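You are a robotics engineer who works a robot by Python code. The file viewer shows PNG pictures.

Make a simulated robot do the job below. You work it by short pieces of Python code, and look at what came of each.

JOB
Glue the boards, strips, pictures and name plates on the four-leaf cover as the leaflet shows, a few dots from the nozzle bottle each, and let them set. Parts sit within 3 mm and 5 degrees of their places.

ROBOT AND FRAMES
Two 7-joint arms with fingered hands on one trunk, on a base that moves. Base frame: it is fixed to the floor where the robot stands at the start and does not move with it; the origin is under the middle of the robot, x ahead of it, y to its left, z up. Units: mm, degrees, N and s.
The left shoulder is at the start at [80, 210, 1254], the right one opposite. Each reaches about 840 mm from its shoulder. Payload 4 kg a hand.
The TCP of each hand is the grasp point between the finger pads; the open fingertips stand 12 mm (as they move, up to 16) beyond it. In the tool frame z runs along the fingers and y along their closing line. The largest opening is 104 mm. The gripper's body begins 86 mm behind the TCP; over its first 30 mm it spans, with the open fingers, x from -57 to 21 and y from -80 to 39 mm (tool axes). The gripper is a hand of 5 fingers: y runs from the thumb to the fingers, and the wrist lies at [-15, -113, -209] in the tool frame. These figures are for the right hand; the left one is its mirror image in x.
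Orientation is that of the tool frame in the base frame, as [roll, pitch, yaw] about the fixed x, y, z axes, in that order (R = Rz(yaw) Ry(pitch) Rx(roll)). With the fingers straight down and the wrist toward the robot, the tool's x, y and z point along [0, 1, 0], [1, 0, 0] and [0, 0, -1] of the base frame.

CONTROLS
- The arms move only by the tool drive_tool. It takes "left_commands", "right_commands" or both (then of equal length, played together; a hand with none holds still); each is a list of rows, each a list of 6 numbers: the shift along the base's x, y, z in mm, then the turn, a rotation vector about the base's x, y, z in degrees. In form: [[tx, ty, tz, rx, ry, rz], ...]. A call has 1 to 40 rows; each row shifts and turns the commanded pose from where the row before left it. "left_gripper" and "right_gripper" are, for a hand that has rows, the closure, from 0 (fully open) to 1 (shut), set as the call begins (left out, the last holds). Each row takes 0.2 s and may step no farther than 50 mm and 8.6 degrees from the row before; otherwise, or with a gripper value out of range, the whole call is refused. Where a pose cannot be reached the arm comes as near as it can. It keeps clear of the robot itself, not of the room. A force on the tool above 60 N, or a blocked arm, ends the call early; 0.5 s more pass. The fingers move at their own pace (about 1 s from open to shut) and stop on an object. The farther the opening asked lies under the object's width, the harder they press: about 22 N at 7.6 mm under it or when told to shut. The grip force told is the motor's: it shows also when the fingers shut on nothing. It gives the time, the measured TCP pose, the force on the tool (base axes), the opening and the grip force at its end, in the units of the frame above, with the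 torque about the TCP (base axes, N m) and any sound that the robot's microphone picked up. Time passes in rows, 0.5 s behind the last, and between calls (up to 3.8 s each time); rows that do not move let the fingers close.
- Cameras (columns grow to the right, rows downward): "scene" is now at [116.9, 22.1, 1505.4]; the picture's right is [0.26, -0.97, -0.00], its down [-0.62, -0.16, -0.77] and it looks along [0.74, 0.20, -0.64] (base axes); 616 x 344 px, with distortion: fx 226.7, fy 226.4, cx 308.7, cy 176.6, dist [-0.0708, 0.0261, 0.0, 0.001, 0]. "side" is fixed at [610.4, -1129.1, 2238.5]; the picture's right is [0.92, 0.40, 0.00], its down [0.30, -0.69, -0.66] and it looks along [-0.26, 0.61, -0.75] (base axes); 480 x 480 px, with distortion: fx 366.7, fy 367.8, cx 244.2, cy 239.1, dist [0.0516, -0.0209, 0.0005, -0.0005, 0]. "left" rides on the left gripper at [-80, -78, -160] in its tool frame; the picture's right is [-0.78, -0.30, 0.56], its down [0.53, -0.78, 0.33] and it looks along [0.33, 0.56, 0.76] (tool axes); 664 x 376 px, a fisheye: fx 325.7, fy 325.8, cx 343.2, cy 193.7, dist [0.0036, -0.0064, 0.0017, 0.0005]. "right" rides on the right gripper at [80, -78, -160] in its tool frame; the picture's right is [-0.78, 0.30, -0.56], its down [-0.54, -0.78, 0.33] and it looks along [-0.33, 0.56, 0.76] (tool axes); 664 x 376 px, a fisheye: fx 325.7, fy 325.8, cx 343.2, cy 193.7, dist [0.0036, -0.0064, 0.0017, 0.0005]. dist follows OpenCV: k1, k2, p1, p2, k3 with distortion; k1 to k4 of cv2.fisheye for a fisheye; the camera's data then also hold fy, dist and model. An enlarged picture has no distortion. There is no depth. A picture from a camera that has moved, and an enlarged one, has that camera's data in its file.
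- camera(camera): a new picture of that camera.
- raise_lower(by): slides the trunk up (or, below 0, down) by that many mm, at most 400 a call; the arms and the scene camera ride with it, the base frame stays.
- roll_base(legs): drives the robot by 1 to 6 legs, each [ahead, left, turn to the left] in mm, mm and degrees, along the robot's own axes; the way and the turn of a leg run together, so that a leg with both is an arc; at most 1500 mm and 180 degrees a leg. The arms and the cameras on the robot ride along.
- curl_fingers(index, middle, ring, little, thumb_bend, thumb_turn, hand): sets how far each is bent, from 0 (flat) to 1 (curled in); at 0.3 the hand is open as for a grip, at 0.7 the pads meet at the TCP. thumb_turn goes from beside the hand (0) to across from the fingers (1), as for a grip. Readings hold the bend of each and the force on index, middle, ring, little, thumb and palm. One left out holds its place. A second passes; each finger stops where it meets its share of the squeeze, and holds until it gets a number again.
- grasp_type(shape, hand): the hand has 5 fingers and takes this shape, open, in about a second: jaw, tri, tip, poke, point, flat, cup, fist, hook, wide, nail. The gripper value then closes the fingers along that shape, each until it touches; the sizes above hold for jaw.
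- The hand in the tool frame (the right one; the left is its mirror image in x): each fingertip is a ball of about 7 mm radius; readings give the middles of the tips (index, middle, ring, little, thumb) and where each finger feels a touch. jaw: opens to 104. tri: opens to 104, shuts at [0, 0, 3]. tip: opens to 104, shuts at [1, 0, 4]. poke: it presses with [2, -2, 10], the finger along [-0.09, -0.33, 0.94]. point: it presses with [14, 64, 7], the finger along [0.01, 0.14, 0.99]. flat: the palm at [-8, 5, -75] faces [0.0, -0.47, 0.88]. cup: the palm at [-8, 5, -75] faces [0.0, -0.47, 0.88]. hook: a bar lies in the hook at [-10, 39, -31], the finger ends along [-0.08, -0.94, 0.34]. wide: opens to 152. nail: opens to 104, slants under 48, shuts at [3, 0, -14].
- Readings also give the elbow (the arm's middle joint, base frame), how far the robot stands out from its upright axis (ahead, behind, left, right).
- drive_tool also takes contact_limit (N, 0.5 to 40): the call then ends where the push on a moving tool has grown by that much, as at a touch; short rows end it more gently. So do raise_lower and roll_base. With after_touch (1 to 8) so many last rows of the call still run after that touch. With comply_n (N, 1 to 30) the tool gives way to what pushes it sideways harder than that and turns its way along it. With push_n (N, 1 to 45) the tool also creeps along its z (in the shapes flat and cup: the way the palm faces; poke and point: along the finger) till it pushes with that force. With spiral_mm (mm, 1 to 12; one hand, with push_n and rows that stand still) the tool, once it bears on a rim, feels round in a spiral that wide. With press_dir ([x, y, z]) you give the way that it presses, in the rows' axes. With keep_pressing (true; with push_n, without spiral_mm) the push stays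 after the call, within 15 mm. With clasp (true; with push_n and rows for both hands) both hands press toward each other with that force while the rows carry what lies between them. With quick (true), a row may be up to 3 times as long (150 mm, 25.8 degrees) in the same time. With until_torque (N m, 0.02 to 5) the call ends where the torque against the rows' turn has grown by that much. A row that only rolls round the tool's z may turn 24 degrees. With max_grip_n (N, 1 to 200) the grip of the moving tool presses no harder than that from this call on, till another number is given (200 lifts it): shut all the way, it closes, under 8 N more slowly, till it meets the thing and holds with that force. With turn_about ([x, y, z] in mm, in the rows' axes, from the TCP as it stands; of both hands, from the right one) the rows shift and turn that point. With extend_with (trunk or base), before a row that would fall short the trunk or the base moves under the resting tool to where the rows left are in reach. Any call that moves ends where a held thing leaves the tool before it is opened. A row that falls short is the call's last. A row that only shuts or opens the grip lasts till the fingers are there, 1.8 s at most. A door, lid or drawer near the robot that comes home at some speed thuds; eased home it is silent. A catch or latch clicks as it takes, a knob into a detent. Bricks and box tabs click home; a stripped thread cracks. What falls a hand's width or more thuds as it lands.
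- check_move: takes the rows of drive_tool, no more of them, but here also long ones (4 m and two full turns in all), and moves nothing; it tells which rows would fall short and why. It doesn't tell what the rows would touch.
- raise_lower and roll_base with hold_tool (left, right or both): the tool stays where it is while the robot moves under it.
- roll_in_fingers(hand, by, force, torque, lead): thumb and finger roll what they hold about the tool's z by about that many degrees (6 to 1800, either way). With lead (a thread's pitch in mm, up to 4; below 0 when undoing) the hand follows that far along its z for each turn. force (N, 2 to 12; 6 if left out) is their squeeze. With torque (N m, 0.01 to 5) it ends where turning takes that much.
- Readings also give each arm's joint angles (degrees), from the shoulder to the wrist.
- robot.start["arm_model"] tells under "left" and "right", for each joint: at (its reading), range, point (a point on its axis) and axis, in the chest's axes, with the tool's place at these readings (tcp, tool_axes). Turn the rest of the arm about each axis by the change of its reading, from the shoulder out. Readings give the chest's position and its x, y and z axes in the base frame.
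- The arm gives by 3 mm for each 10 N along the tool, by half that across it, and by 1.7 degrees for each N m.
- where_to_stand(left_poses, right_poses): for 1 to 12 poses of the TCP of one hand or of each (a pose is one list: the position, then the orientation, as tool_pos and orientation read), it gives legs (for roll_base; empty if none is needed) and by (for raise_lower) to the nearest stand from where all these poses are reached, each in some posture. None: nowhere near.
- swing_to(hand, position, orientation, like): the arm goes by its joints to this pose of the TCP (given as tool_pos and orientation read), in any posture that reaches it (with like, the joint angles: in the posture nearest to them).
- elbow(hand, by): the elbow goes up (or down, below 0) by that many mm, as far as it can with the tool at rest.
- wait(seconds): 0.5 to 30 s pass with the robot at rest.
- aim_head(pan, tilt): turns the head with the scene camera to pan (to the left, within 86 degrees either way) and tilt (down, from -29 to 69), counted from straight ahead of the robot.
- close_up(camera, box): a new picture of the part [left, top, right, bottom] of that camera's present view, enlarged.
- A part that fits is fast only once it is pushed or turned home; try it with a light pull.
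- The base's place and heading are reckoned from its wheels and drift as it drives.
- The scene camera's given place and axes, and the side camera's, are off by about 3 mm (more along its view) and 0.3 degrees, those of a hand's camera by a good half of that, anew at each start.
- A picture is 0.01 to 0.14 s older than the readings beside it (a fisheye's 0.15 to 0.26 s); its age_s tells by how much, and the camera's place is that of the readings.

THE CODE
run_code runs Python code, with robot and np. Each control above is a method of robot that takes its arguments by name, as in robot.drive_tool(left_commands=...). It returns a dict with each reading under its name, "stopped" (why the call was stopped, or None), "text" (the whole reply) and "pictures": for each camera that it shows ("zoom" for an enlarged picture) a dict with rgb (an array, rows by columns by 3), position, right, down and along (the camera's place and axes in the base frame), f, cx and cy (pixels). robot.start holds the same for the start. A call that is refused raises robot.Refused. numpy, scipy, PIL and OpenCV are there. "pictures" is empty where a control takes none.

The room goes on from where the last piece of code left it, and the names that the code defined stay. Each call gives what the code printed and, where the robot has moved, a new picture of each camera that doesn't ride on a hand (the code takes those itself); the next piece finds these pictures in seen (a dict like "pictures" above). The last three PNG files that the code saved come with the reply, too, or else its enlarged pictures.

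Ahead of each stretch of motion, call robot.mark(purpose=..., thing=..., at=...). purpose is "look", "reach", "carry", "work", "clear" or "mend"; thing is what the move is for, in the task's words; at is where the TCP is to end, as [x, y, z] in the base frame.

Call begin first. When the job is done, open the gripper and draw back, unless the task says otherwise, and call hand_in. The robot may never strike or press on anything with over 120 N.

Request:
begin()

```text
The code runs in /workdir/runs/start0.
clock: 0.0
left_tool_pos: [562.1, 236.4, 1169.8]
left_orientation: [-179.9, 0.0, 90.1]
left_wrist_force: [0.5, 0.2, 0.3]
left_torque: [0.03, 0.01, 0.03]
left_grip_width: 103.5
left_finger_force: 0.0
left_shape: jaw
left_bend: [0.3, 0.3, 0.3, 0.3, 0.3, 0.97]
left_finger forces: [0.1, 0.1, 0.0, 0.1, 0.0, 0.1]
left_fingertips: [[-5.5, 58.9, 3.6], [11.1, 58.8, 4.3], [27.5, 60.4, -0.1], [43.1, 56.7, -19.6], [-0.4, -58.5, 2.2]]
left_joint angles: [19.1, 64.8, -16.9, 91.7, 21.3, -115.3, 9.6]
left_elbow: [322.6, 300.7, 1109.5]
right_tool_pos: [511.4, -202.3, 1089.6]
right_orientation: [179.9, -0.2, 89.9]
right_wrist_force: [-0.9, -0.6, 0.4]
right_torque: [-0.01, 0.04, -0.01]
right_grip_width: 103.5
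right_finger_force: 0.0
right_shape: jaw
right_bend: [0.3, 0.3, 0.3, 0.3, 0.3, 0.97]
right_finger forces: [0.1, 0.0, 0.0, 0.1, 0.1, 0.0]
right_fingertips: [[5.7, 57.8, 2.7], [-11.4, 59.7, 4.0], [-28.0, 59.0, -0.3], [-43.2, 57.6, -18.8], [-0.1, -59.1, 1.6]]
right_joint angles: [5.6, 44.2, -4.9, 108.6, 4.4, -115.5, 2.4]
right_elbow: [272.5, -229.8, 1023.7]
trunk travel left (down, up): [-629.0, 211.0]
robot x, y, heading: [1.4, 0.8, 0.1]
stands out: [639.0, 270.0, 363.0, 280.0]
chest position: [2.8, 0.1, 1254.0]
chest axes: [[1.0, 0.0, -0.003], [0.0, 1.0, -0.0002], [0.003, 0.0002, 1.0]]
head pan, tilt: [14.8, 39.7]
at 0 s; pictures: scene, side
```

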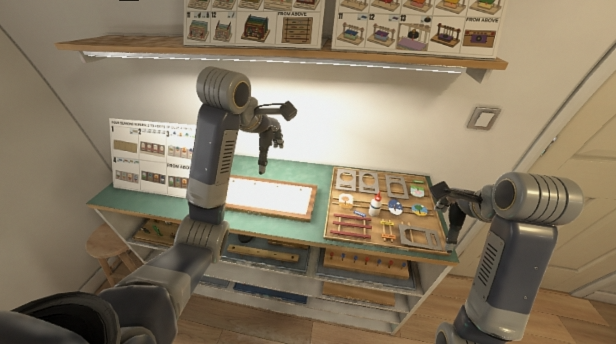

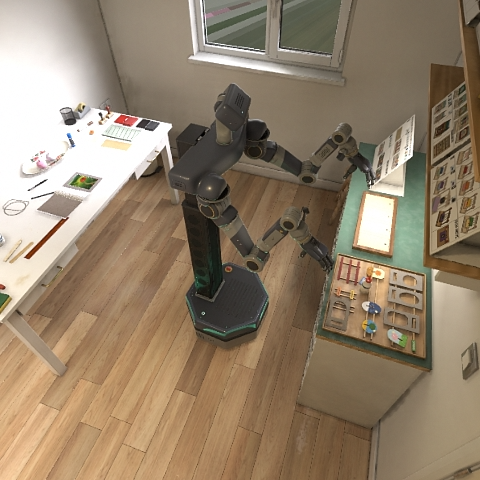

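```python
from PIL import Image
import cv2, json
print(robot.start.keys())
def save(p,name,scale=1):
    im=Image.fromarray(p['rgb'] if isinstance(p,dict) else p)
    if scale!=1: im=im.resize((int(im.width*scale),int(im.height*scale)),Image.LANCZOS)
    im.save(name)
r=robot.close_up(camera='scene',box=[100,110,210,200]); z1=r['pictures']['zoom']; print(z1['rgb'].shape,{k:v for k,v in z1.items() if k!='rgb'}); save(z1,'a.png')
r=robot.close_up(camera='scene',box=[315,155,455,260]); z2=r['pictures']['zoom']; save(z2,'b.png')
r=robot.close_up(camera='side',box=[315,245,435,365]); z3=r['pictures']['zoom']; save(z3,'c.png')
print(r['text'])
```

```text
dict_keys(['stopped', 'text', 'clock', 'left_tool_pos', 'left_orientation', 'left_wrist_force', 'left_torque', 'left_grip_width', 'left_finger_force', 'left_shape', 'left_bend', 'left_finger forces', 'left_fingertips', 'left_joint angles', 'left_elbow', 'right_tool_pos', 'right_orientation', 'right_wrist_force', 'right_torque', 'right_grip_width', 'right_finger_force', 'right_shape', 'right_bend', 'right_finger forces', 'right_fingertips', 'right_joint angles', 'right_elbow', 'trunk travel left (down, up)', 'robot x, y, heading', 'stands out', 'chest position', 'chest axes', 'head pan, tilt', 'pictures', 'arm_model'])
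(346, 616, 3) {'position': array([ 116.9,   22.1, 1505.4]), 'right': array([ 2.560e-01, -9.667e-01, -5.000e-04]), 'down': array([-0.6197, -0.1637, -0.7676]), 'along': array([ 0.7419,  0.1968, -0.641 ]), 'f': 830.6, 'cx': 893.1, 'cy': 256.5, 'age_s': 0.086}
4.04 times; it has an f, cx and cy of its own
at 0 s; pictures: a.png, b.png, c.png
```

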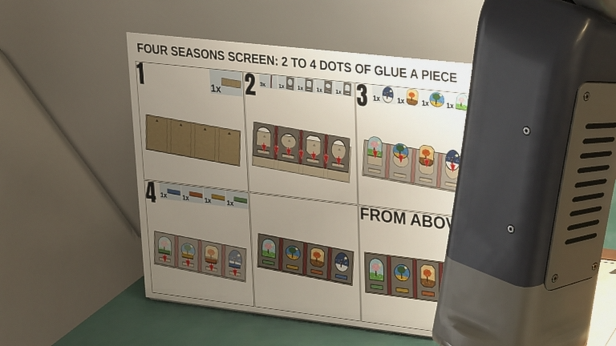

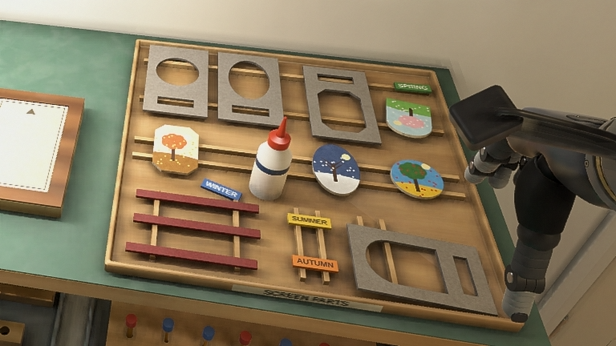

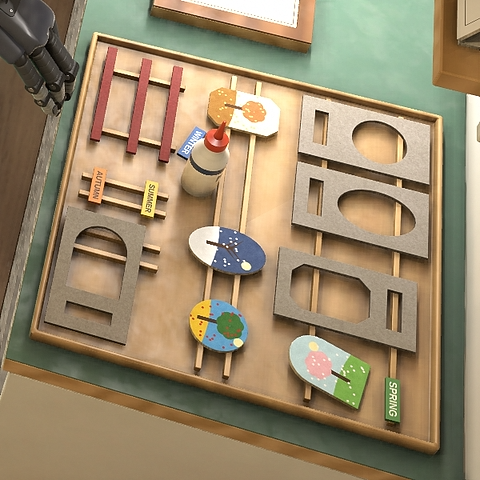

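```python
r=robot.close_up(camera='scene',box=[205,160,325,230]); z1=r['pictures']['zoom']; save(z1,'a.png',2)
r=robot.close_up(camera='side',box=[340,185,410,260]); z2=r['pictures']['zoom']; save(z2,'b.png',2)
r=robot.camera(camera='left'); pl=r['pictures']['left']
r=robot.camera(camera='right'); pr=r['pictures']['right']
save(np.vstack([pl['rgb'],pr['rgb']]),'c.png',1.5)
print({k:v for k,v in pl.items() if k!='rgb'})
print(robot.start['arm_model'])
```

```text
{'position': array([ 485. ,  156.3, 1329.2]), 'right': array([-0.298 , -0.7765, -0.5552]), 'down': array([-0.7772,  0.535 , -0.331 ]), 'along': array([ 0.5541,  0.3329, -0.763 ]), 'f': 325.7, 'cx': 343.2, 'cy': 193.7, 'fy': 325.8, 'dist': array([ 0.0036, -0.0064,  0.0017,  0.0005]), 'model': 'fisheye', 'age_s': 0.193}
{'left': {'at': [19.12, 64.82, -16.89, 91.74, 21.3, -115.3, 9.57], 'range': [[-107.0, 107.0], [-66.0, 124.0], [-147.0, 147.0], [2.0, 147.0], [-164.0, 164.0], [-115.0, 115.0], [-172.0, 172.0]], 'point': [[76.0, 209.7, 70.4], [76.3, 209.7, 0.4], [153.3, 236.4, -37.7], [323.6, 301.5, -143.8], [349.5, 281.2, -51.4], [441.5, 250.6, 128.0], [483.9, 250.6, 72.3]], 'axis': [[-0.003, -0.0002, 1.0], [0.3275, -0.9449, 0.0008], [-0.8563, -0.2965, 0.4229], [0.1974, -0.9445, -0.2625], [-0.451, 0.1503, -0.8798], [-0.1323, -0.9861, -0.1006], [-0.6053, 0.0, 0.796]], 'slides': [False, False, False, False, False, False, False], 'tcp': [555.9, 235.5, -80.7], 'tool_axes': [[0.0, 1.0, 0.0], [1.0, 0.0, 0.0044], [0.0044, 0.0, -1.0]]}, 'right': {'at': [5.62, 44.23, -4.9, 108.63, 4.42, -115.47, 2.4], 'range': [[-107.0, 107.0], [-66.0, 124.0], [-147.0, 147.0], [2.0, 147.0], [-164.0, 164.0], [-115.0, 115.0], [-172.0, 172.0]], 'point': [[76.0, -210.3, 70.3], [76.3, -210.3, 0.3], [138.9, -216.4, -64.0], [270.8, -231.0, -228.0],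 [296.9, -226.4, -133.6], [390.1, -219.0, 47.7], [432.5, -219.0, -7.9]], 'axis': [[0.003, 0.0002, -1.0], [-0.0979, -0.9952, -0.0005], [0.6963, -0.0681, -0.7145], [-0.0368, -0.9976, 0.0592], [0.4568, 0.0359, 0.8888], [0.0319, -0.9992, 0.024], [0.6062, 0.0002, -0.7953]], 'slides': [False, False, False, False, False, False, False], 'tcp': [504.7, -203.9, -160.8], 'tool_axes': [[0.0014, 1.0, 0.0014], [1.0, -0.0014, 0.0055], [0.0055, 0.0014, -1.0]]}}
at 0 s; pictures: a.png, b.png, c.png
```

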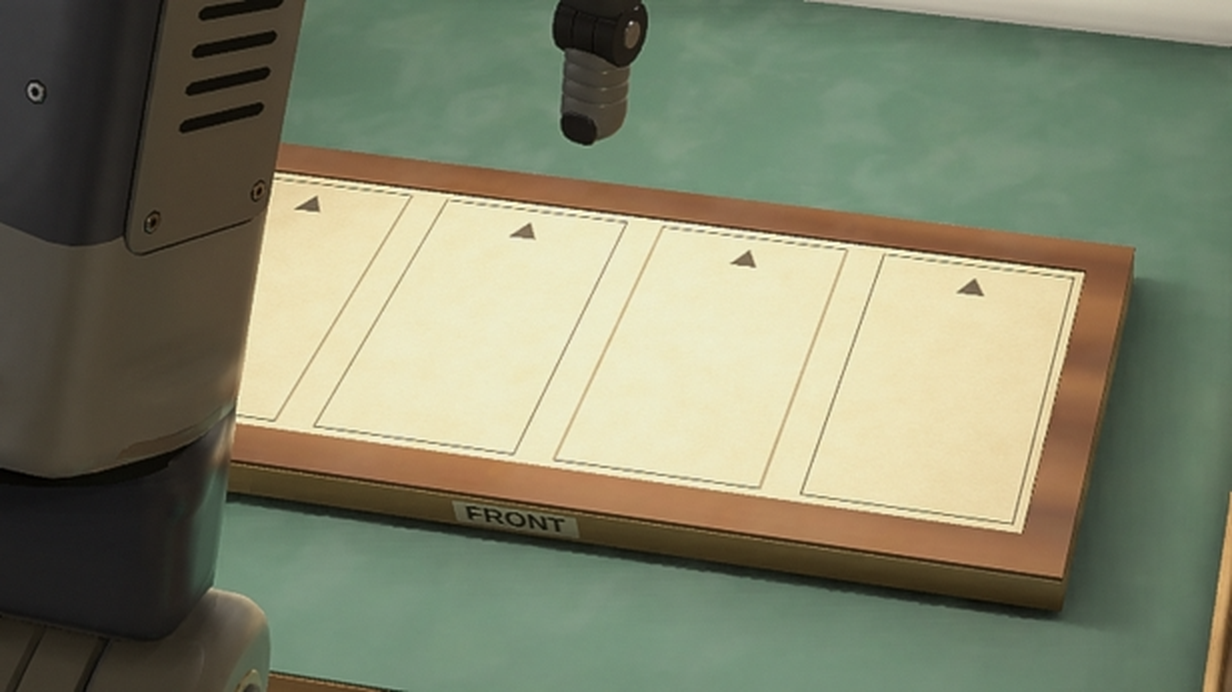

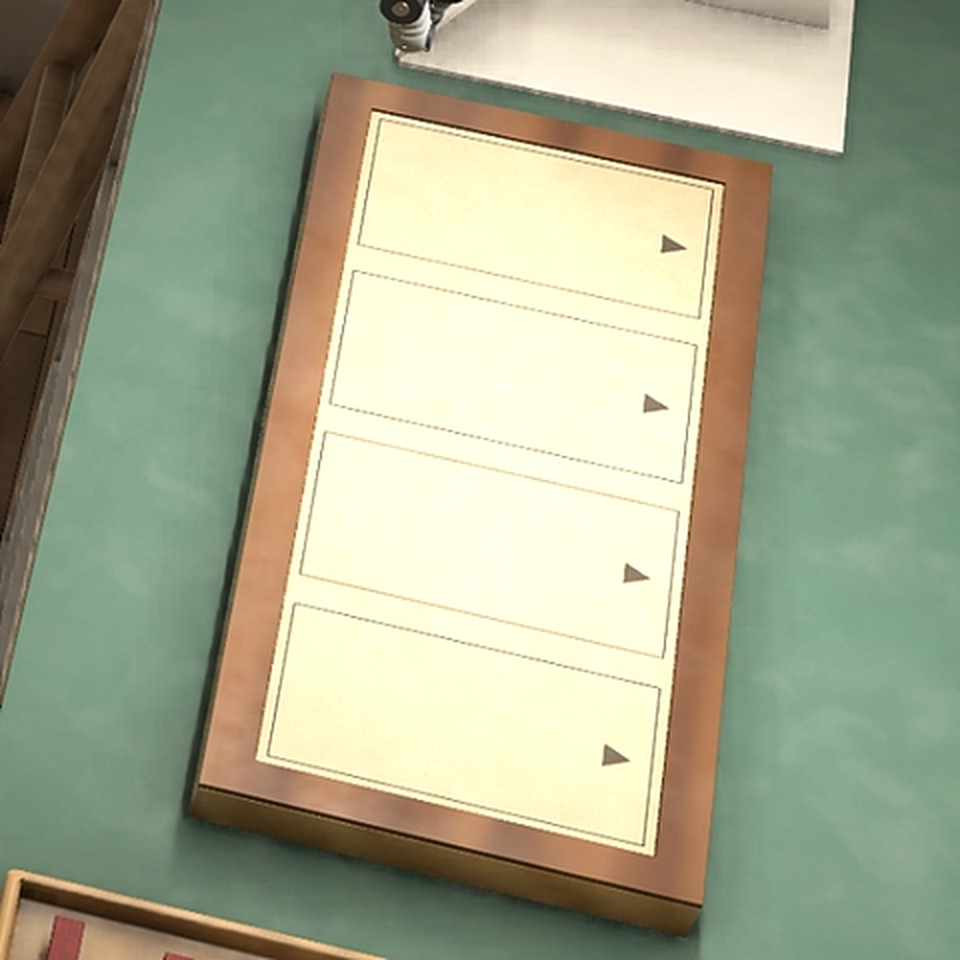

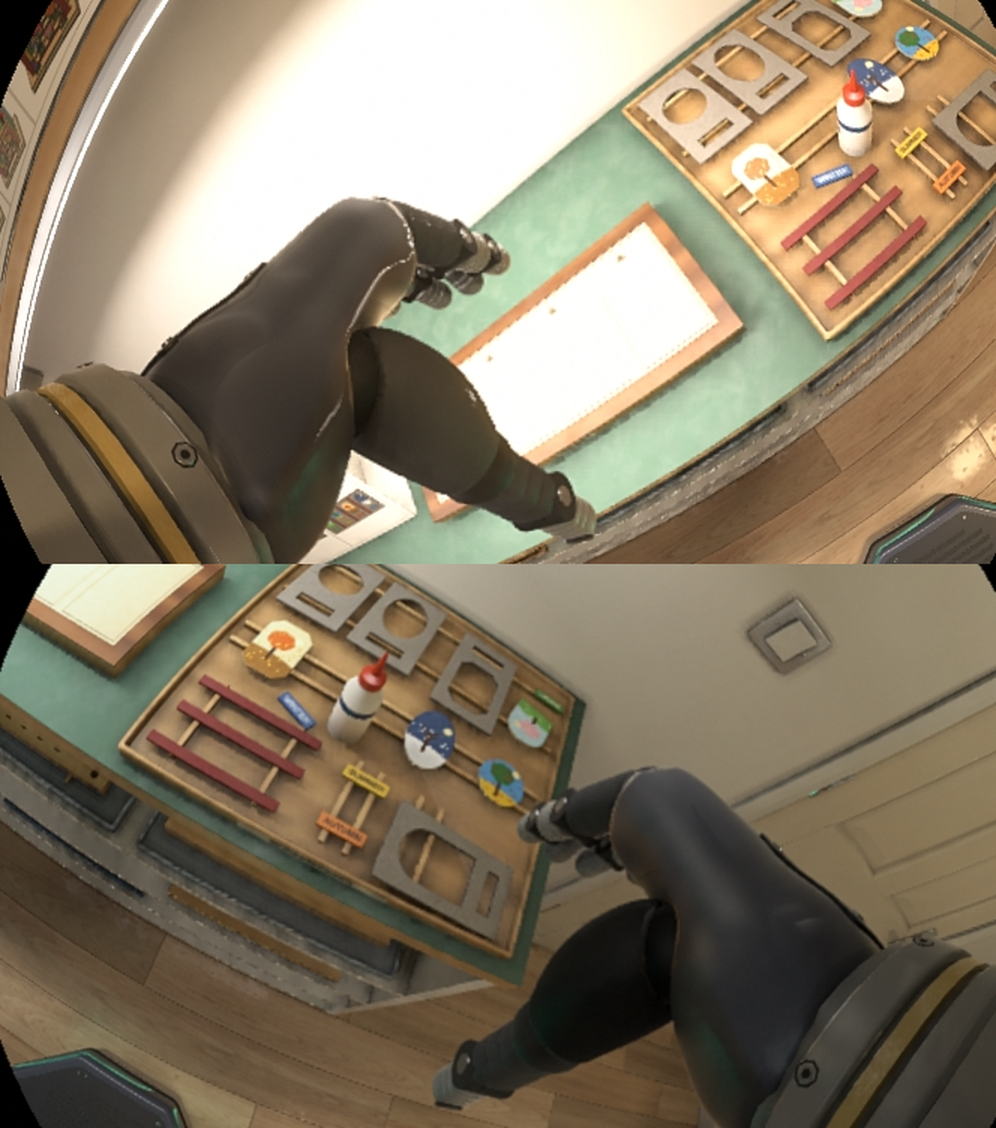

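```python
def zoom(cam,box):
    return robot.close_up(camera=cam,box=[float(b) for b in box])['pictures']['zoom']
z1=zoom('scene',[135,122,195,162]); save(z1,'a.png',2); print(z1['f'])
z2=zoom('scene',[135,156,195,196]); save(z2,'b.png',2)
z3=zoom('scene',[105,120,165,192]); save(z3,'c.png',2); print(z3['f'])
```

```text
1872.9
1040.0
at 0 s; pictures: a.png, b.png, c.png
```

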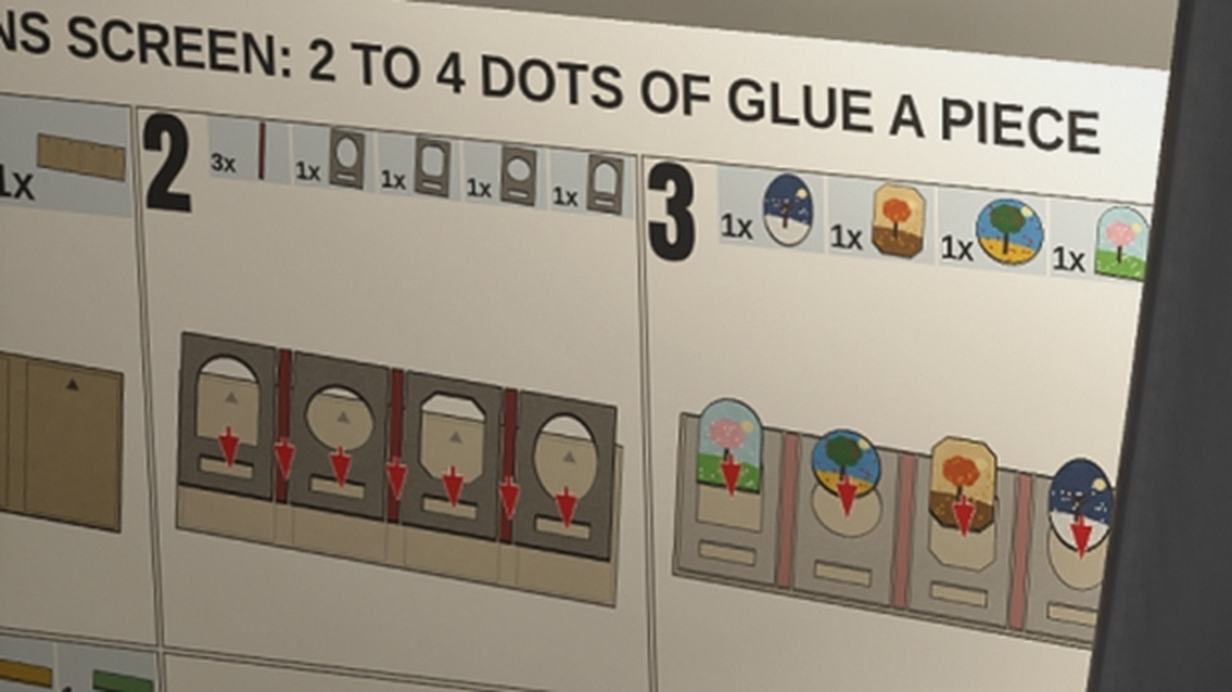

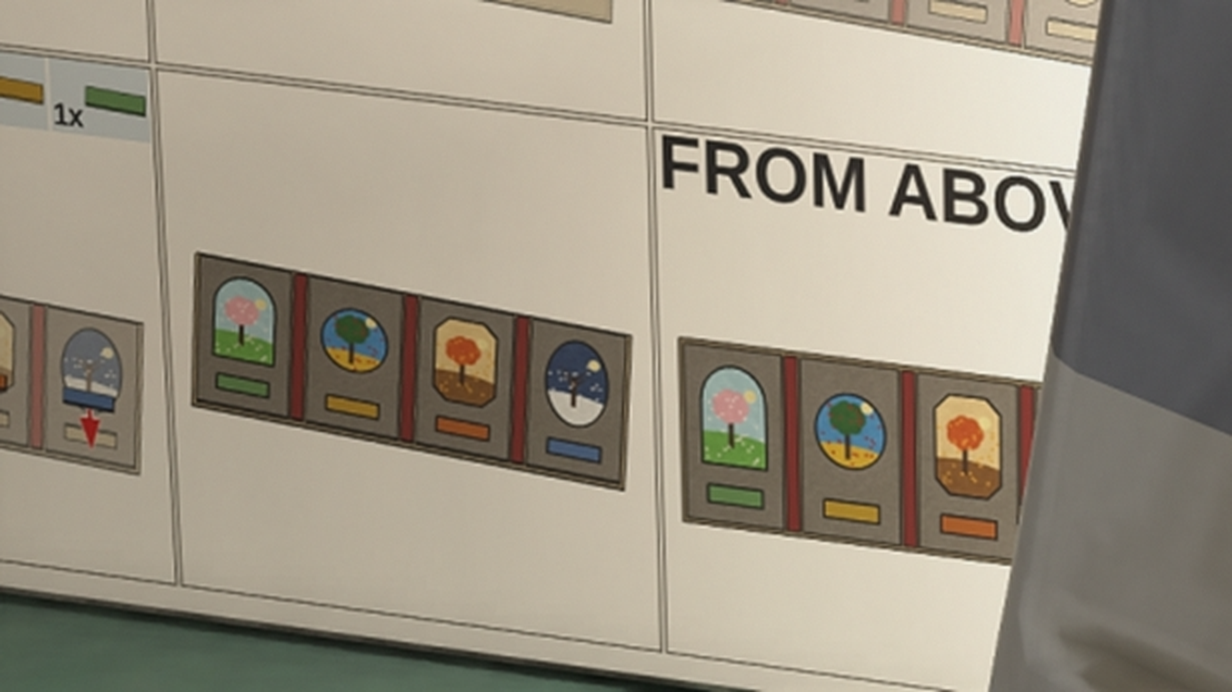

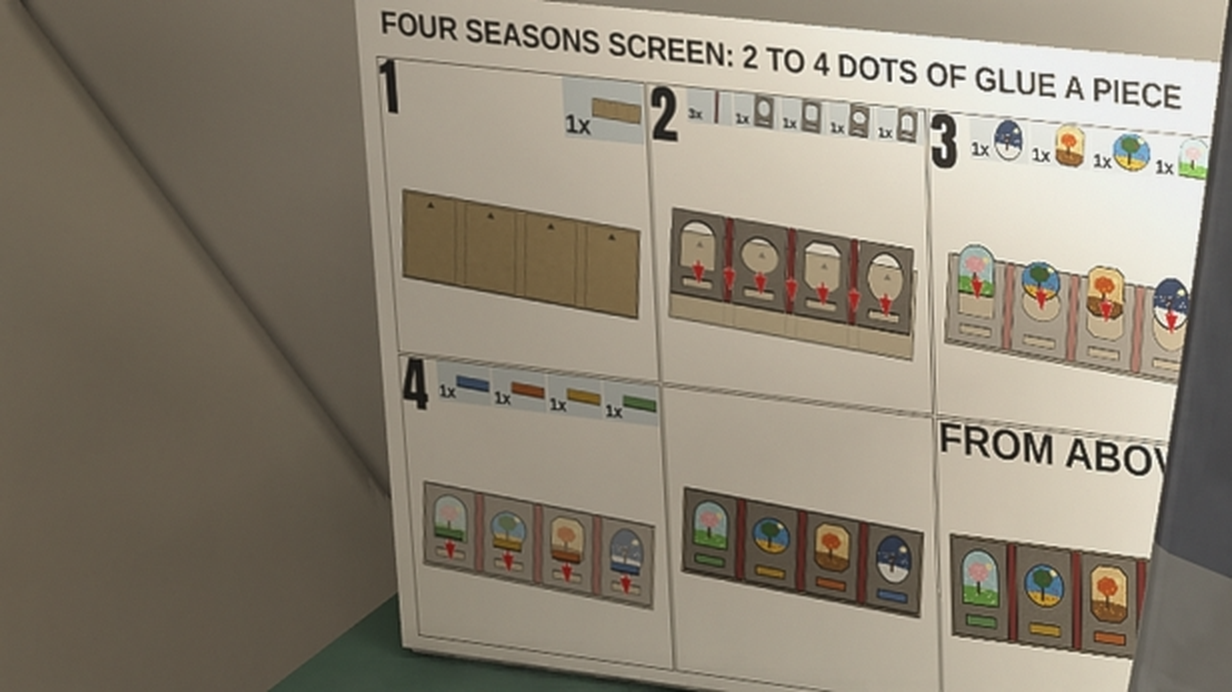

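```python
z1=zoom('side',[365,110,420,200]); save(z1,'a.png',2); print(z1['f'])
z2=zoom('scene',[355,185,410,225]); save(z2,'b.png',2)
z3=zoom('side',[345,265,390,310]); save(z3,'c.png',2); print(z3['f'])
```

```text
1981.2
3944.6
at 0 s; pictures: a.png, b.png, c.png
```

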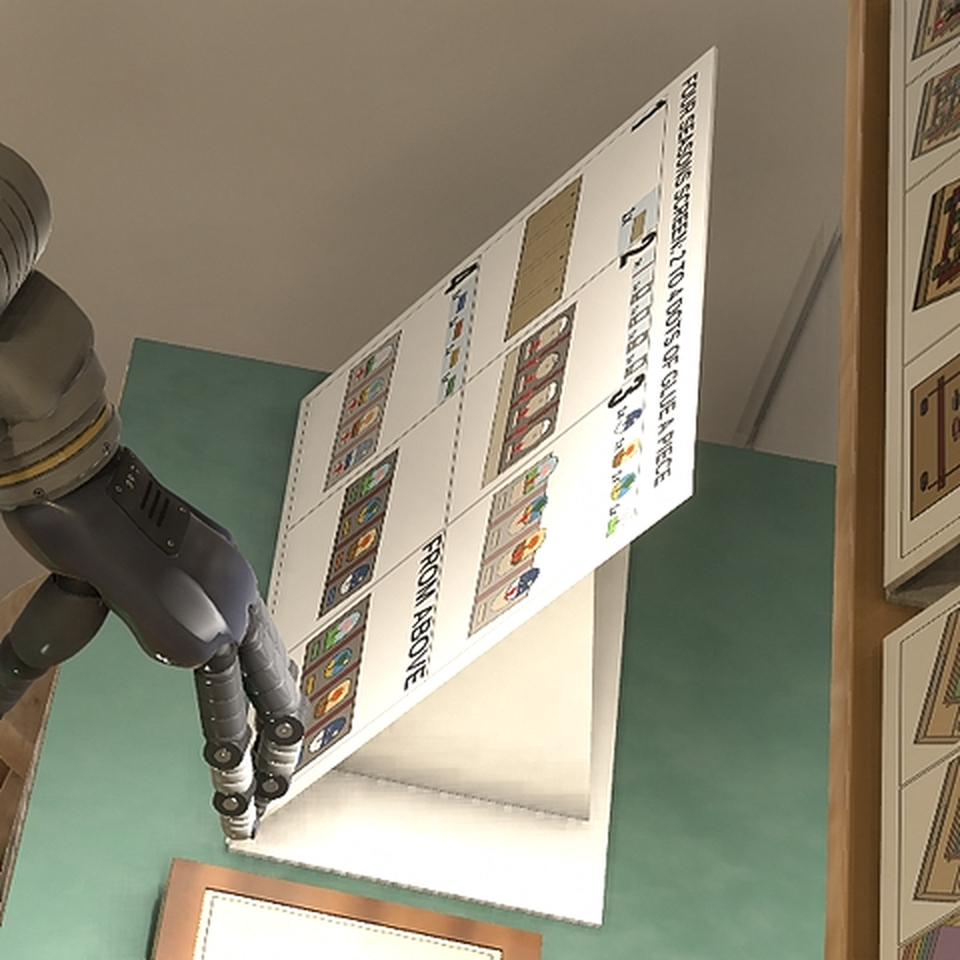

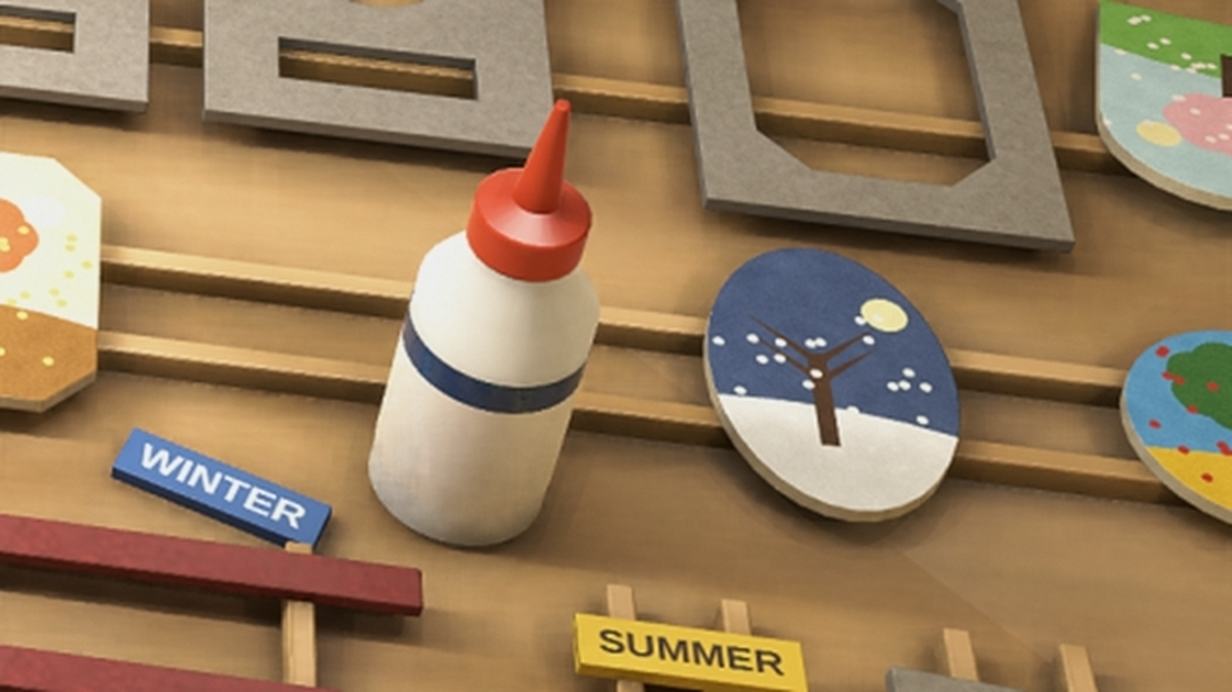

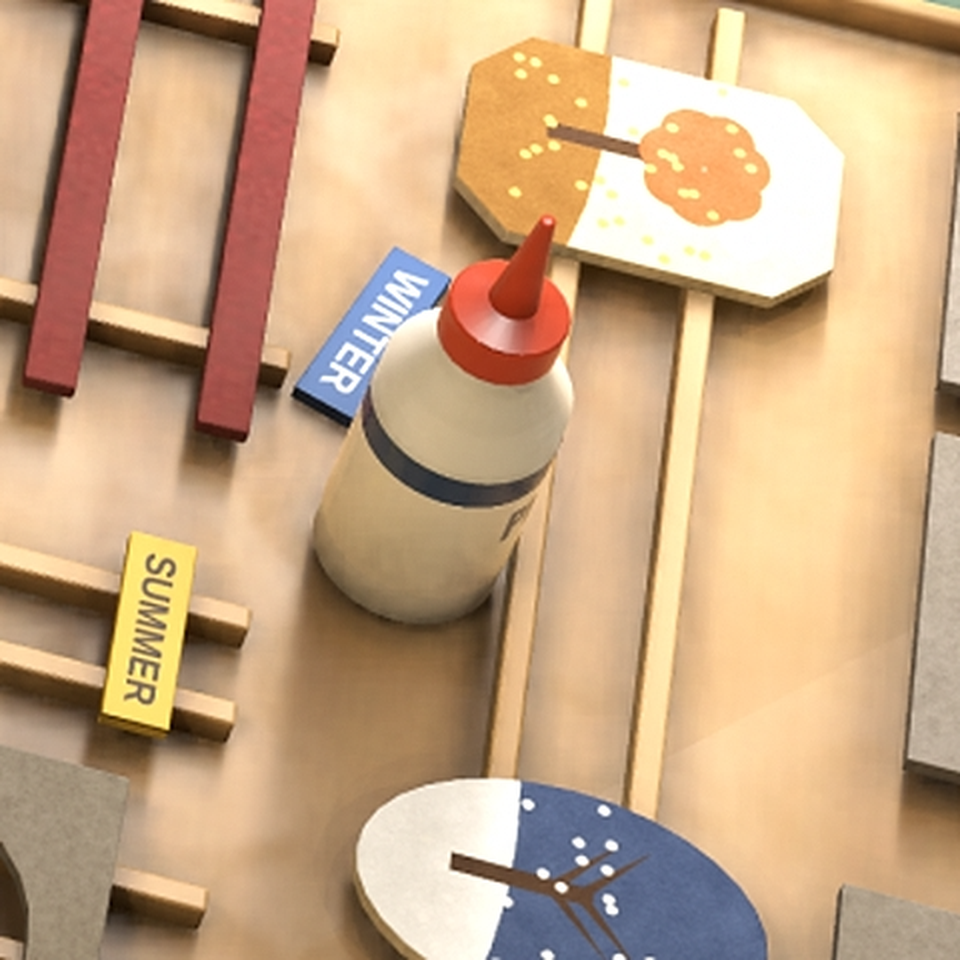

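```python
from scipy.spatial.transform import Rotation as Rot
from scipy.optimize import least_squares
np.set_printoptions(precision=2,suppress=True,linewidth=160)
def camR(p):
    R=np.array([p['right'],p['down'],p['along']],float).T
    U,S,Vt=np.linalg.svd(R); return U@Vt
def ray(p,u,v):
    x=(u-p['cx'])/p['f']; y=(v-p['cy'])/p.get('fy',p['f'])
    if 'dist' in p and p['dist'] is not None:
        K=np.array([[p['f'],0,p['cx']],[0,p.get('fy',p['f']),p['cy']],[0,0,1]])
        pt=np.array([[[u,v]]],float)
        if p.get('model')=='fisheye': x,y=cv2.fisheye.undistortPoints(pt,K,np.array(p['dist']))[0,0]
        else: x,y=cv2.undistortPoints(pt,K,np.array(p['dist']))[0,0]
    d=camR(p)@np.array([x,y,1.]); return np.array(p['position'],float),d/np.linalg.norm(d)
def proj(p,P):
    P=np.atleast_2d(np.array(P,float)); Q=(P-np.array(p['position']))@camR(p)
    if 'dist' in p and p['dist'] is not None:
        K=np.array([[p['f'],0,p['cx']],[0,p.get('fy',p['f']),p['cy']],[0,0,1]])
        if p.get('model')=='fisheye':
            r=np.hypot(Q[:,0],Q[:,1]); th=np.arctan2(r,Q[:,2]); k=p['dist']
            td=th*(1+k[0]*th**2+k[1]*th**4+k[2]*th**6+k[3]*th**8); s=td/np.maximum(r,1e-9)
            return np.c_[K[0,0]*Q[:,0]*s+K[0,2],K[1,1]*Q[:,1]*s+K[1,2]]
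        return cv2.projectPoints(Q.reshape(-1,1,3),np.zeros(3),np.zeros(3),K,np.array(p['dist']))[0][:,0]
    return np.c_[p['f']*Q[:,0]/Q[:,2]+p['cx'],p['f']*Q[:,1]/Q[:,2]+p['cy']]
def onz(p,u,v,z):
    o,d=ray(p,u,v); return o+d*(z-o[2])/d[2]
def tri(obs):
    A=np.zeros((3,3));b=np.zeros(3); rs=[ray(*o) for o in obs]
    for o,d in rs:
        M=np.eye(3)-np.outer(d,d);A+=M;b+=M@o
    X=np.linalg.solve(A,b); return X,[round(float(np.linalg.norm(np.cross(X-o,d))),1) for o,d in rs]
print('nozzle',tri([(z2,563/2,102/2),(z3,548/2,217/2)]))
print('winter corner',tri([(z2,134/2,429/2),(z3,447/2,277/2)]),tri([(z2,111/2,467/2),(z3,395/2,247/2)]),tri([(z2,313/2,541/2),(z3,293/2,393/2)]))
print('summer',tri([(z2,575/2,614/2),(z3,196/2,543/2)]))
c1=zoom('scene',[205,160,325,230]); c2=zoom('side',[340,185,410,260])
for a,b in [((1135,248),(703,907)),((1062,578),(198,783)),((1085,272),(656,855)),((1023,533),(256,760)),((971,287),(612,756)),((743,259),(634,574)),((523,231),(653,404)),((308,204),(671,244)),((1060,610),(192,815))]:
    print(tri([(c1,a[0]/2,a[1]/2),(c2,b[0]/2,b[1]/2)]))
```

```text
nozzle (array([735.26, -71.38, 960.86]), [0.3, 0.3])
winter corner (array([730.05,   0.07, 845.63]), [0.4, 0.4]) (array([718.15,   3.94, 844.93]), [0.2, 0.2]) (array([706.67, -41.95, 845.17]), [1.3, 1.3])
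summer (array([694.52, -95.76, 853.75]), [0.2, 0.2])
(array([819.06, 169.47, 858.4 ]), [0.7, 0.7])
(array([632.46, 153.97, 858.81]), [0.6, 0.6])
(array([798.54, 187.11, 858.82]), [0.2, 0.2])
(array([650.15, 174.07, 858.77]), [0.3, 0.3])
(array([775.47, 231.24, 859.21]), [1.1, 1.1])
(array([767.51, 332.18, 858.86]), [1.1, 1.1])
(array([758.92, 431.86, 859.59]), [1.4, 1.4])
(array([750.3 , 531.91, 860.21]), [1.6, 1.6])
(array([633.97, 155.3 , 838.51]), [0.2, 0.2])
at 0 s; pictures: 015_zoom.png, 016_zoom.png
```

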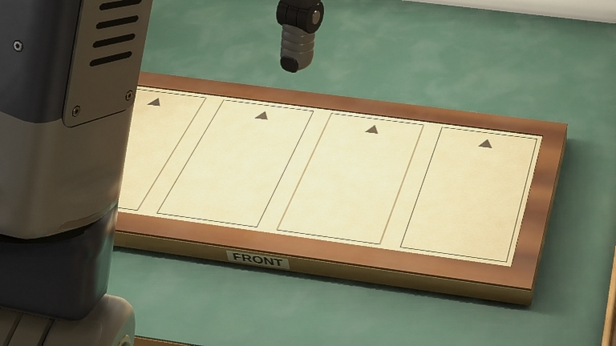

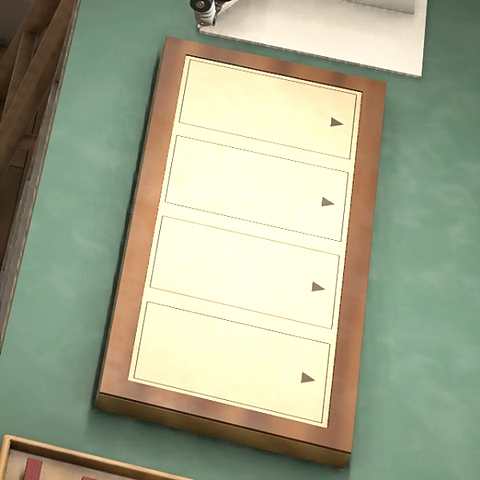

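```python
from PIL import ImageDraw
def cam(c): return robot.camera(camera=c)['pictures'][c]
def zoom_at(c,P,half,base=None):
    base=base or cam(c); H,W=base['rgb'].shape[:2]
    u,v=proj(base,P)[0]; hw=half; hh=half*H/W
    u=np.clip(u,hw,W-hw); v=np.clip(v,hh,H-hh)
    return zoom(c,[u-hw,v-hh,u+hw,v+hh])
def tiles(c,x0,x1,y0,y1,z,mag=5.5,base=None):
    base=base or cam(c); H,W=base['rgb'].shape[:2]
    g=np.array([[x,y,z] for x in np.linspace(x0,x1,25) for y in np.linspace(y0,y1,25)])
    uv=proj(base,g); ok=(uv[:,0]>0)&(uv[:,0]<W)&(uv[:,1]>0)&(uv[:,1]<H); uv=uv[ok]
    tw,th=W/mag,H/mag; out=[]
    if not len(uv): return out
    lo=uv.min(0)-2;hi=uv.max(0)+2
    nu=max(1,int(np.ceil((hi[0]-lo[0]-tw)/(tw*.8)))+1); nv=max(1,int(np.ceil((hi[1]-lo[1]-th)/(th*.8)))+1)
    us=np.linspace(lo[0],hi[0]-tw,nu) if nu>1 else [(lo[0]+hi[0]-tw)/2]
    vs=np.linspace(lo[1],hi[1]-th,nv) if nv>1 else [(lo[1]+hi[1]-th)/2]
    for u in us:
        for v in vs:
            u=float(np.clip(u,0,W-tw)); v=float(np.clip(v,0,H-th))
            if ((uv[:,0]>u-3)&(uv[:,0]<u+tw+3)&(uv[:,1]>v-3)&(uv[:,1]<v+th+3)).any():
                out.append(zoom(c,[u,v,u+tw,v+th]))
    return out
def ortho(ps,x0,x1,y0,y1,z,res=0.4,grid=0):
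    # image: up = +x, left = +y
    xs=np.arange(x1,x0,-res); ys=np.arange(y1,y0,-res)
    X,Y=np.meshgrid(xs,ys,indexing='ij'); P=np.c_[X.ravel(),Y.ravel(),np.full(X.size,z)]
    acc=np.zeros(X.shape+(3,),np.float32); w=np.zeros(X.shape,np.float32)
    for p in ps:
        uv=proj(p,P).astype(np.float32); H,W=p['rgb'].shape[:2]
        u=uv[:,0].reshape(X.shape); v=uv[:,1].reshape(X.shape)
        ww=np.clip(np.minimum(np.minimum(u,W-1-u),np.minimum(v,H-1-v)),0,40)**2
        acc+=cv2.remap(p['rgb'],u,v,cv2.INTER_CUBIC).astype(np.float32)*ww[...,None]; w+=ww
    im=(acc/np.maximum(w,1e-6)[...,None]).clip(0,255).astype(np.uint8)
    if grid:
        I=Image.fromarray(im); d=ImageDraw.Draw(I)
        for x in np.arange(np.ceil(x0/grid)*grid,x1,grid):
            r=(x1-x)/res; d.line([(0,r),(8,r)],fill=(255,255,0)); d.text((10,r-5),'%d'%x,fill=(255,255,0))
            for y in np.arange(np.ceil(y0/grid)*grid,y1,grid):
                c=(y1-y)/res; d.line([(c-2,r),(c+2,r)],fill=(0,0,255)); d.line([(c,r-2),(c,r+2)],fill=(0,0,255))
        for y in np.arange(np.ceil(y0/grid)*grid,y1,grid):
            c=(y1-y)/res; d.line([(c,0),(c,8)],fill=(255,255,0)); d.text((c-8,10),'%d'%y,fill=(255,255,0))
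        im=np.array(I)
    return im
bs=cam('scene'); print({k:v for k,v in bs.items() if k!='rgb'})
T={}
for c in ['scene','side','right','left']:
    T[c]=tiles(c,570,1010,-380,130,853); print(c,len(T[c]))
print({k:v for k,v in T['right'][0].items() if k!='rgb'})
save(ortho(T['scene'],560,1020,-380,130,853,0.45,50),'a.png')
save(ortho(T['side'],560,1020,-380,130,853,0.45,50),'b.png')
save(ortho(T['right'],560,1020,-380,130,853,0.45,50),'c.png')
```

```text
{'position': array([ 116.9,   22.1, 1505.4]), 'right': array([ 0.26, -0.97, -0.  ]), 'down': array([-0.62, -0.16, -0.77]), 'along': array([ 0.74,  0.2 , -0.64]), 'f': 226.7, 'cx': 308.7, 'cy': 176.6, 'fy': 226.4, 'dist': array([-0.07,  0.03,  0.  ,  0.  ,  0.  ]), 'model': 'radial', 'age_s': 0.086}
scene 4
side 4
right 23
left 15
{'position': array([ 434.2, -123.4, 1250.3]), 'right': array([ 0.29, -0.78,  0.55]), 'down': array([-0.78, -0.53, -0.33]), 'along': array([ 0.56, -0.33, -0.76]), 'f': 709.1, 'cx': 1101.7, 'cy': 855.9, 'age_s': 0.179}
at 0 s; pictures: a.png, b.png, c.png
```

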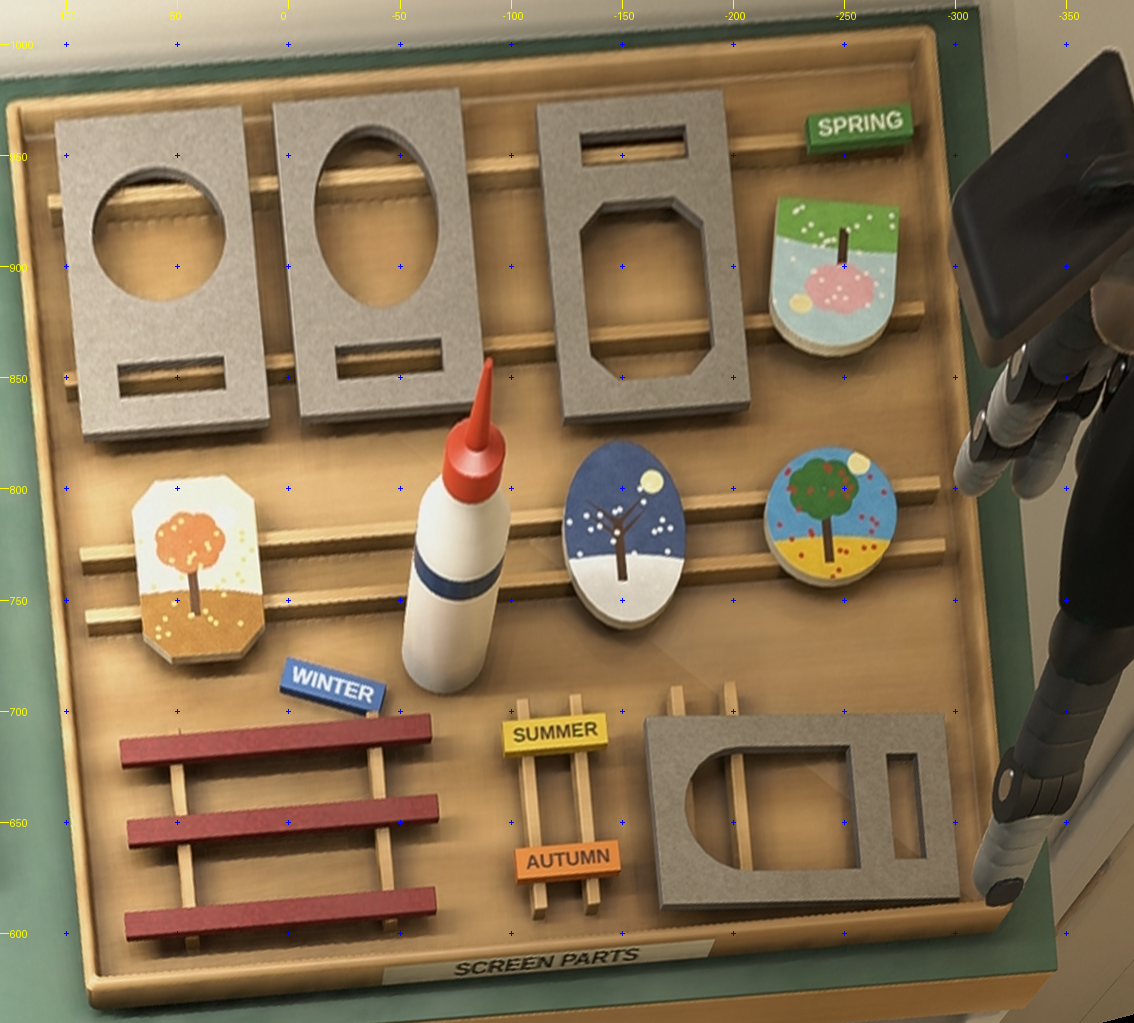

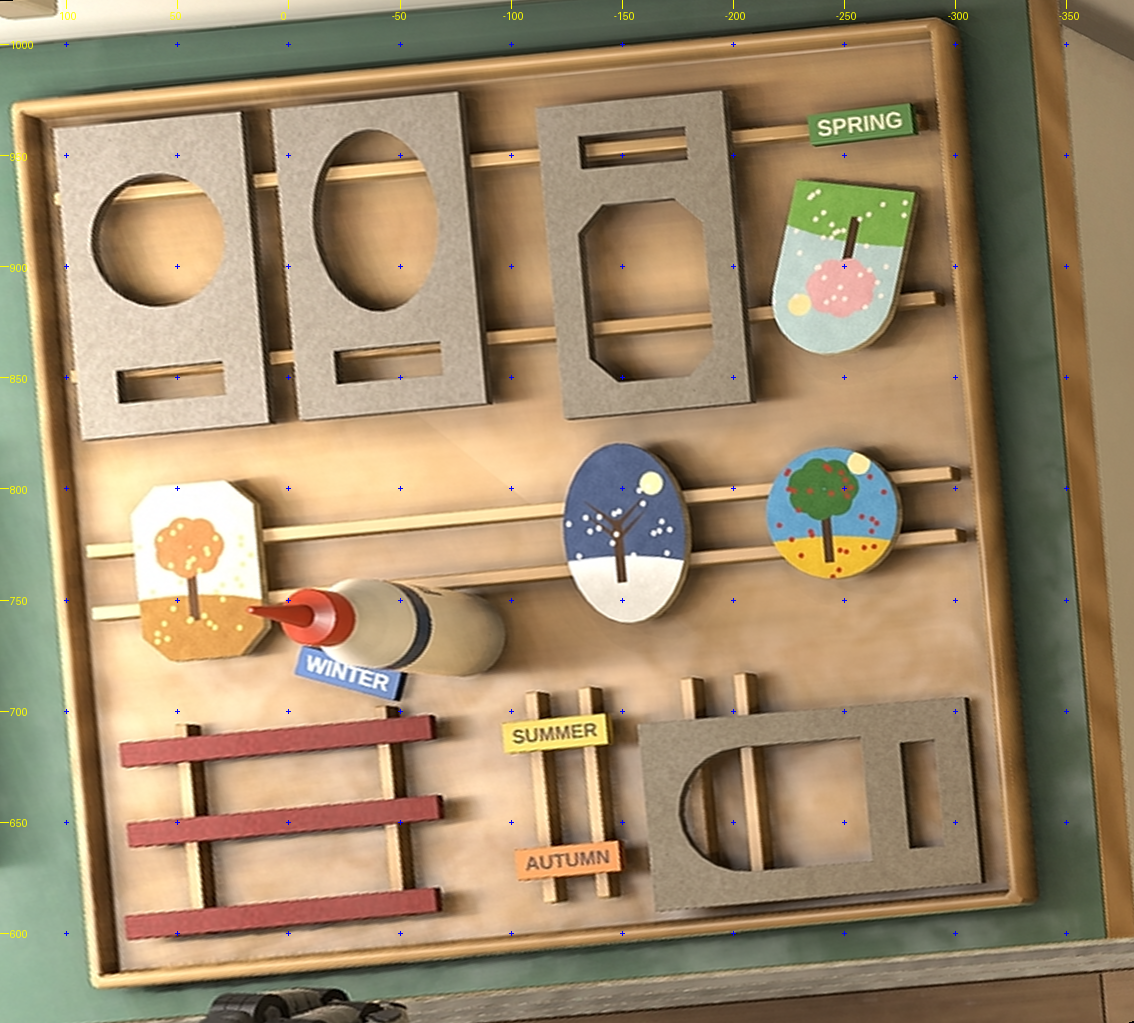

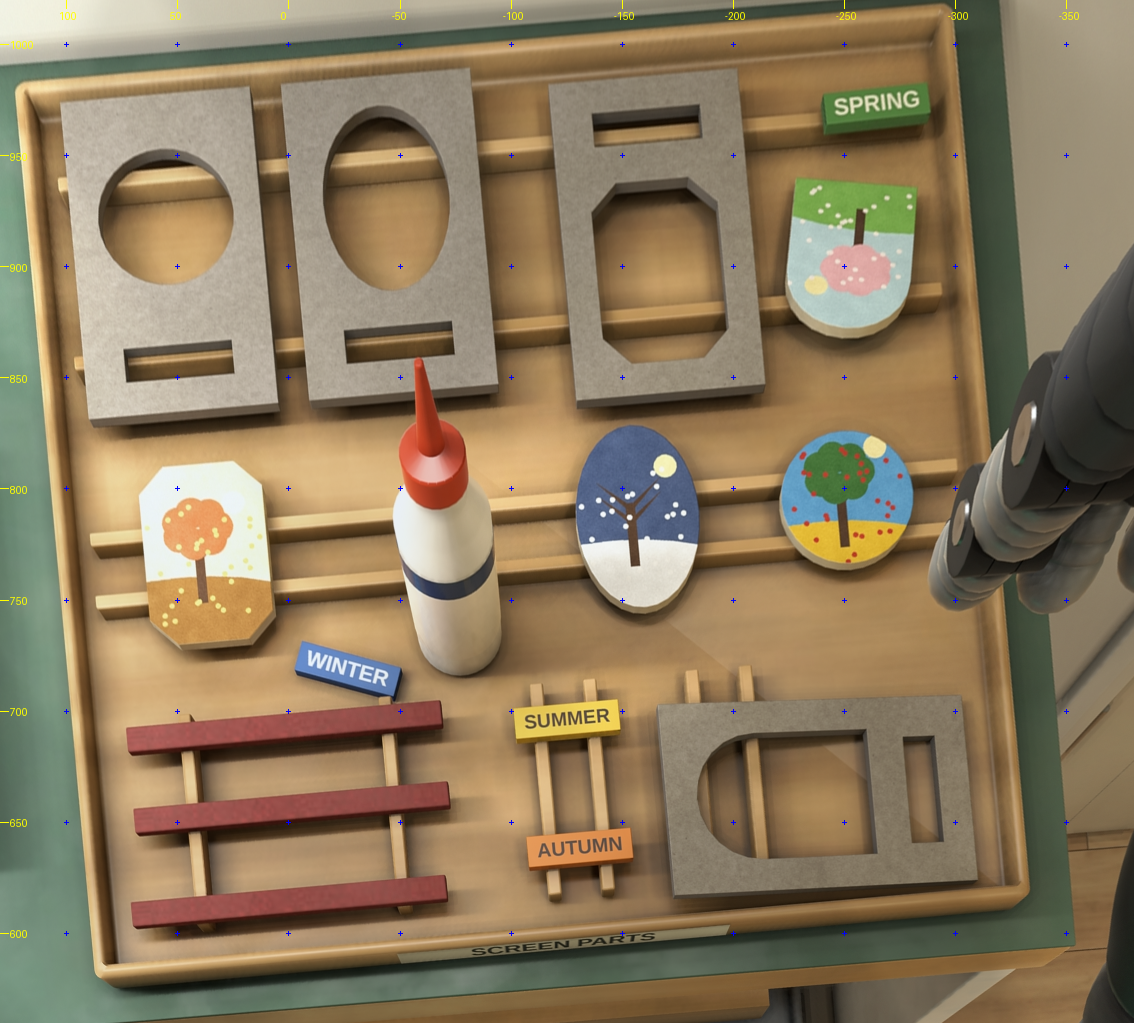

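```python
C={}
for c in ['scene','side','left']:
    C[c]=tiles(c,570,850,130,640,858); print(c,len(C[c]))
save(np.vstack([ortho(C['side'],560,860,120,680,858,0.45,50),ortho(C['left'],560,860,120,680,858,0.45,50)]),'a.png')
s1=zoom('scene',[20,0,330,260]); save(s1,'b.png',2)
s2=zoom('side',[270,40,480,290]); save(s2,'c.png',2)
```

```text
scene 4
side 1
left 15
at 0 s; pictures: a.png, b.png, c.png
```

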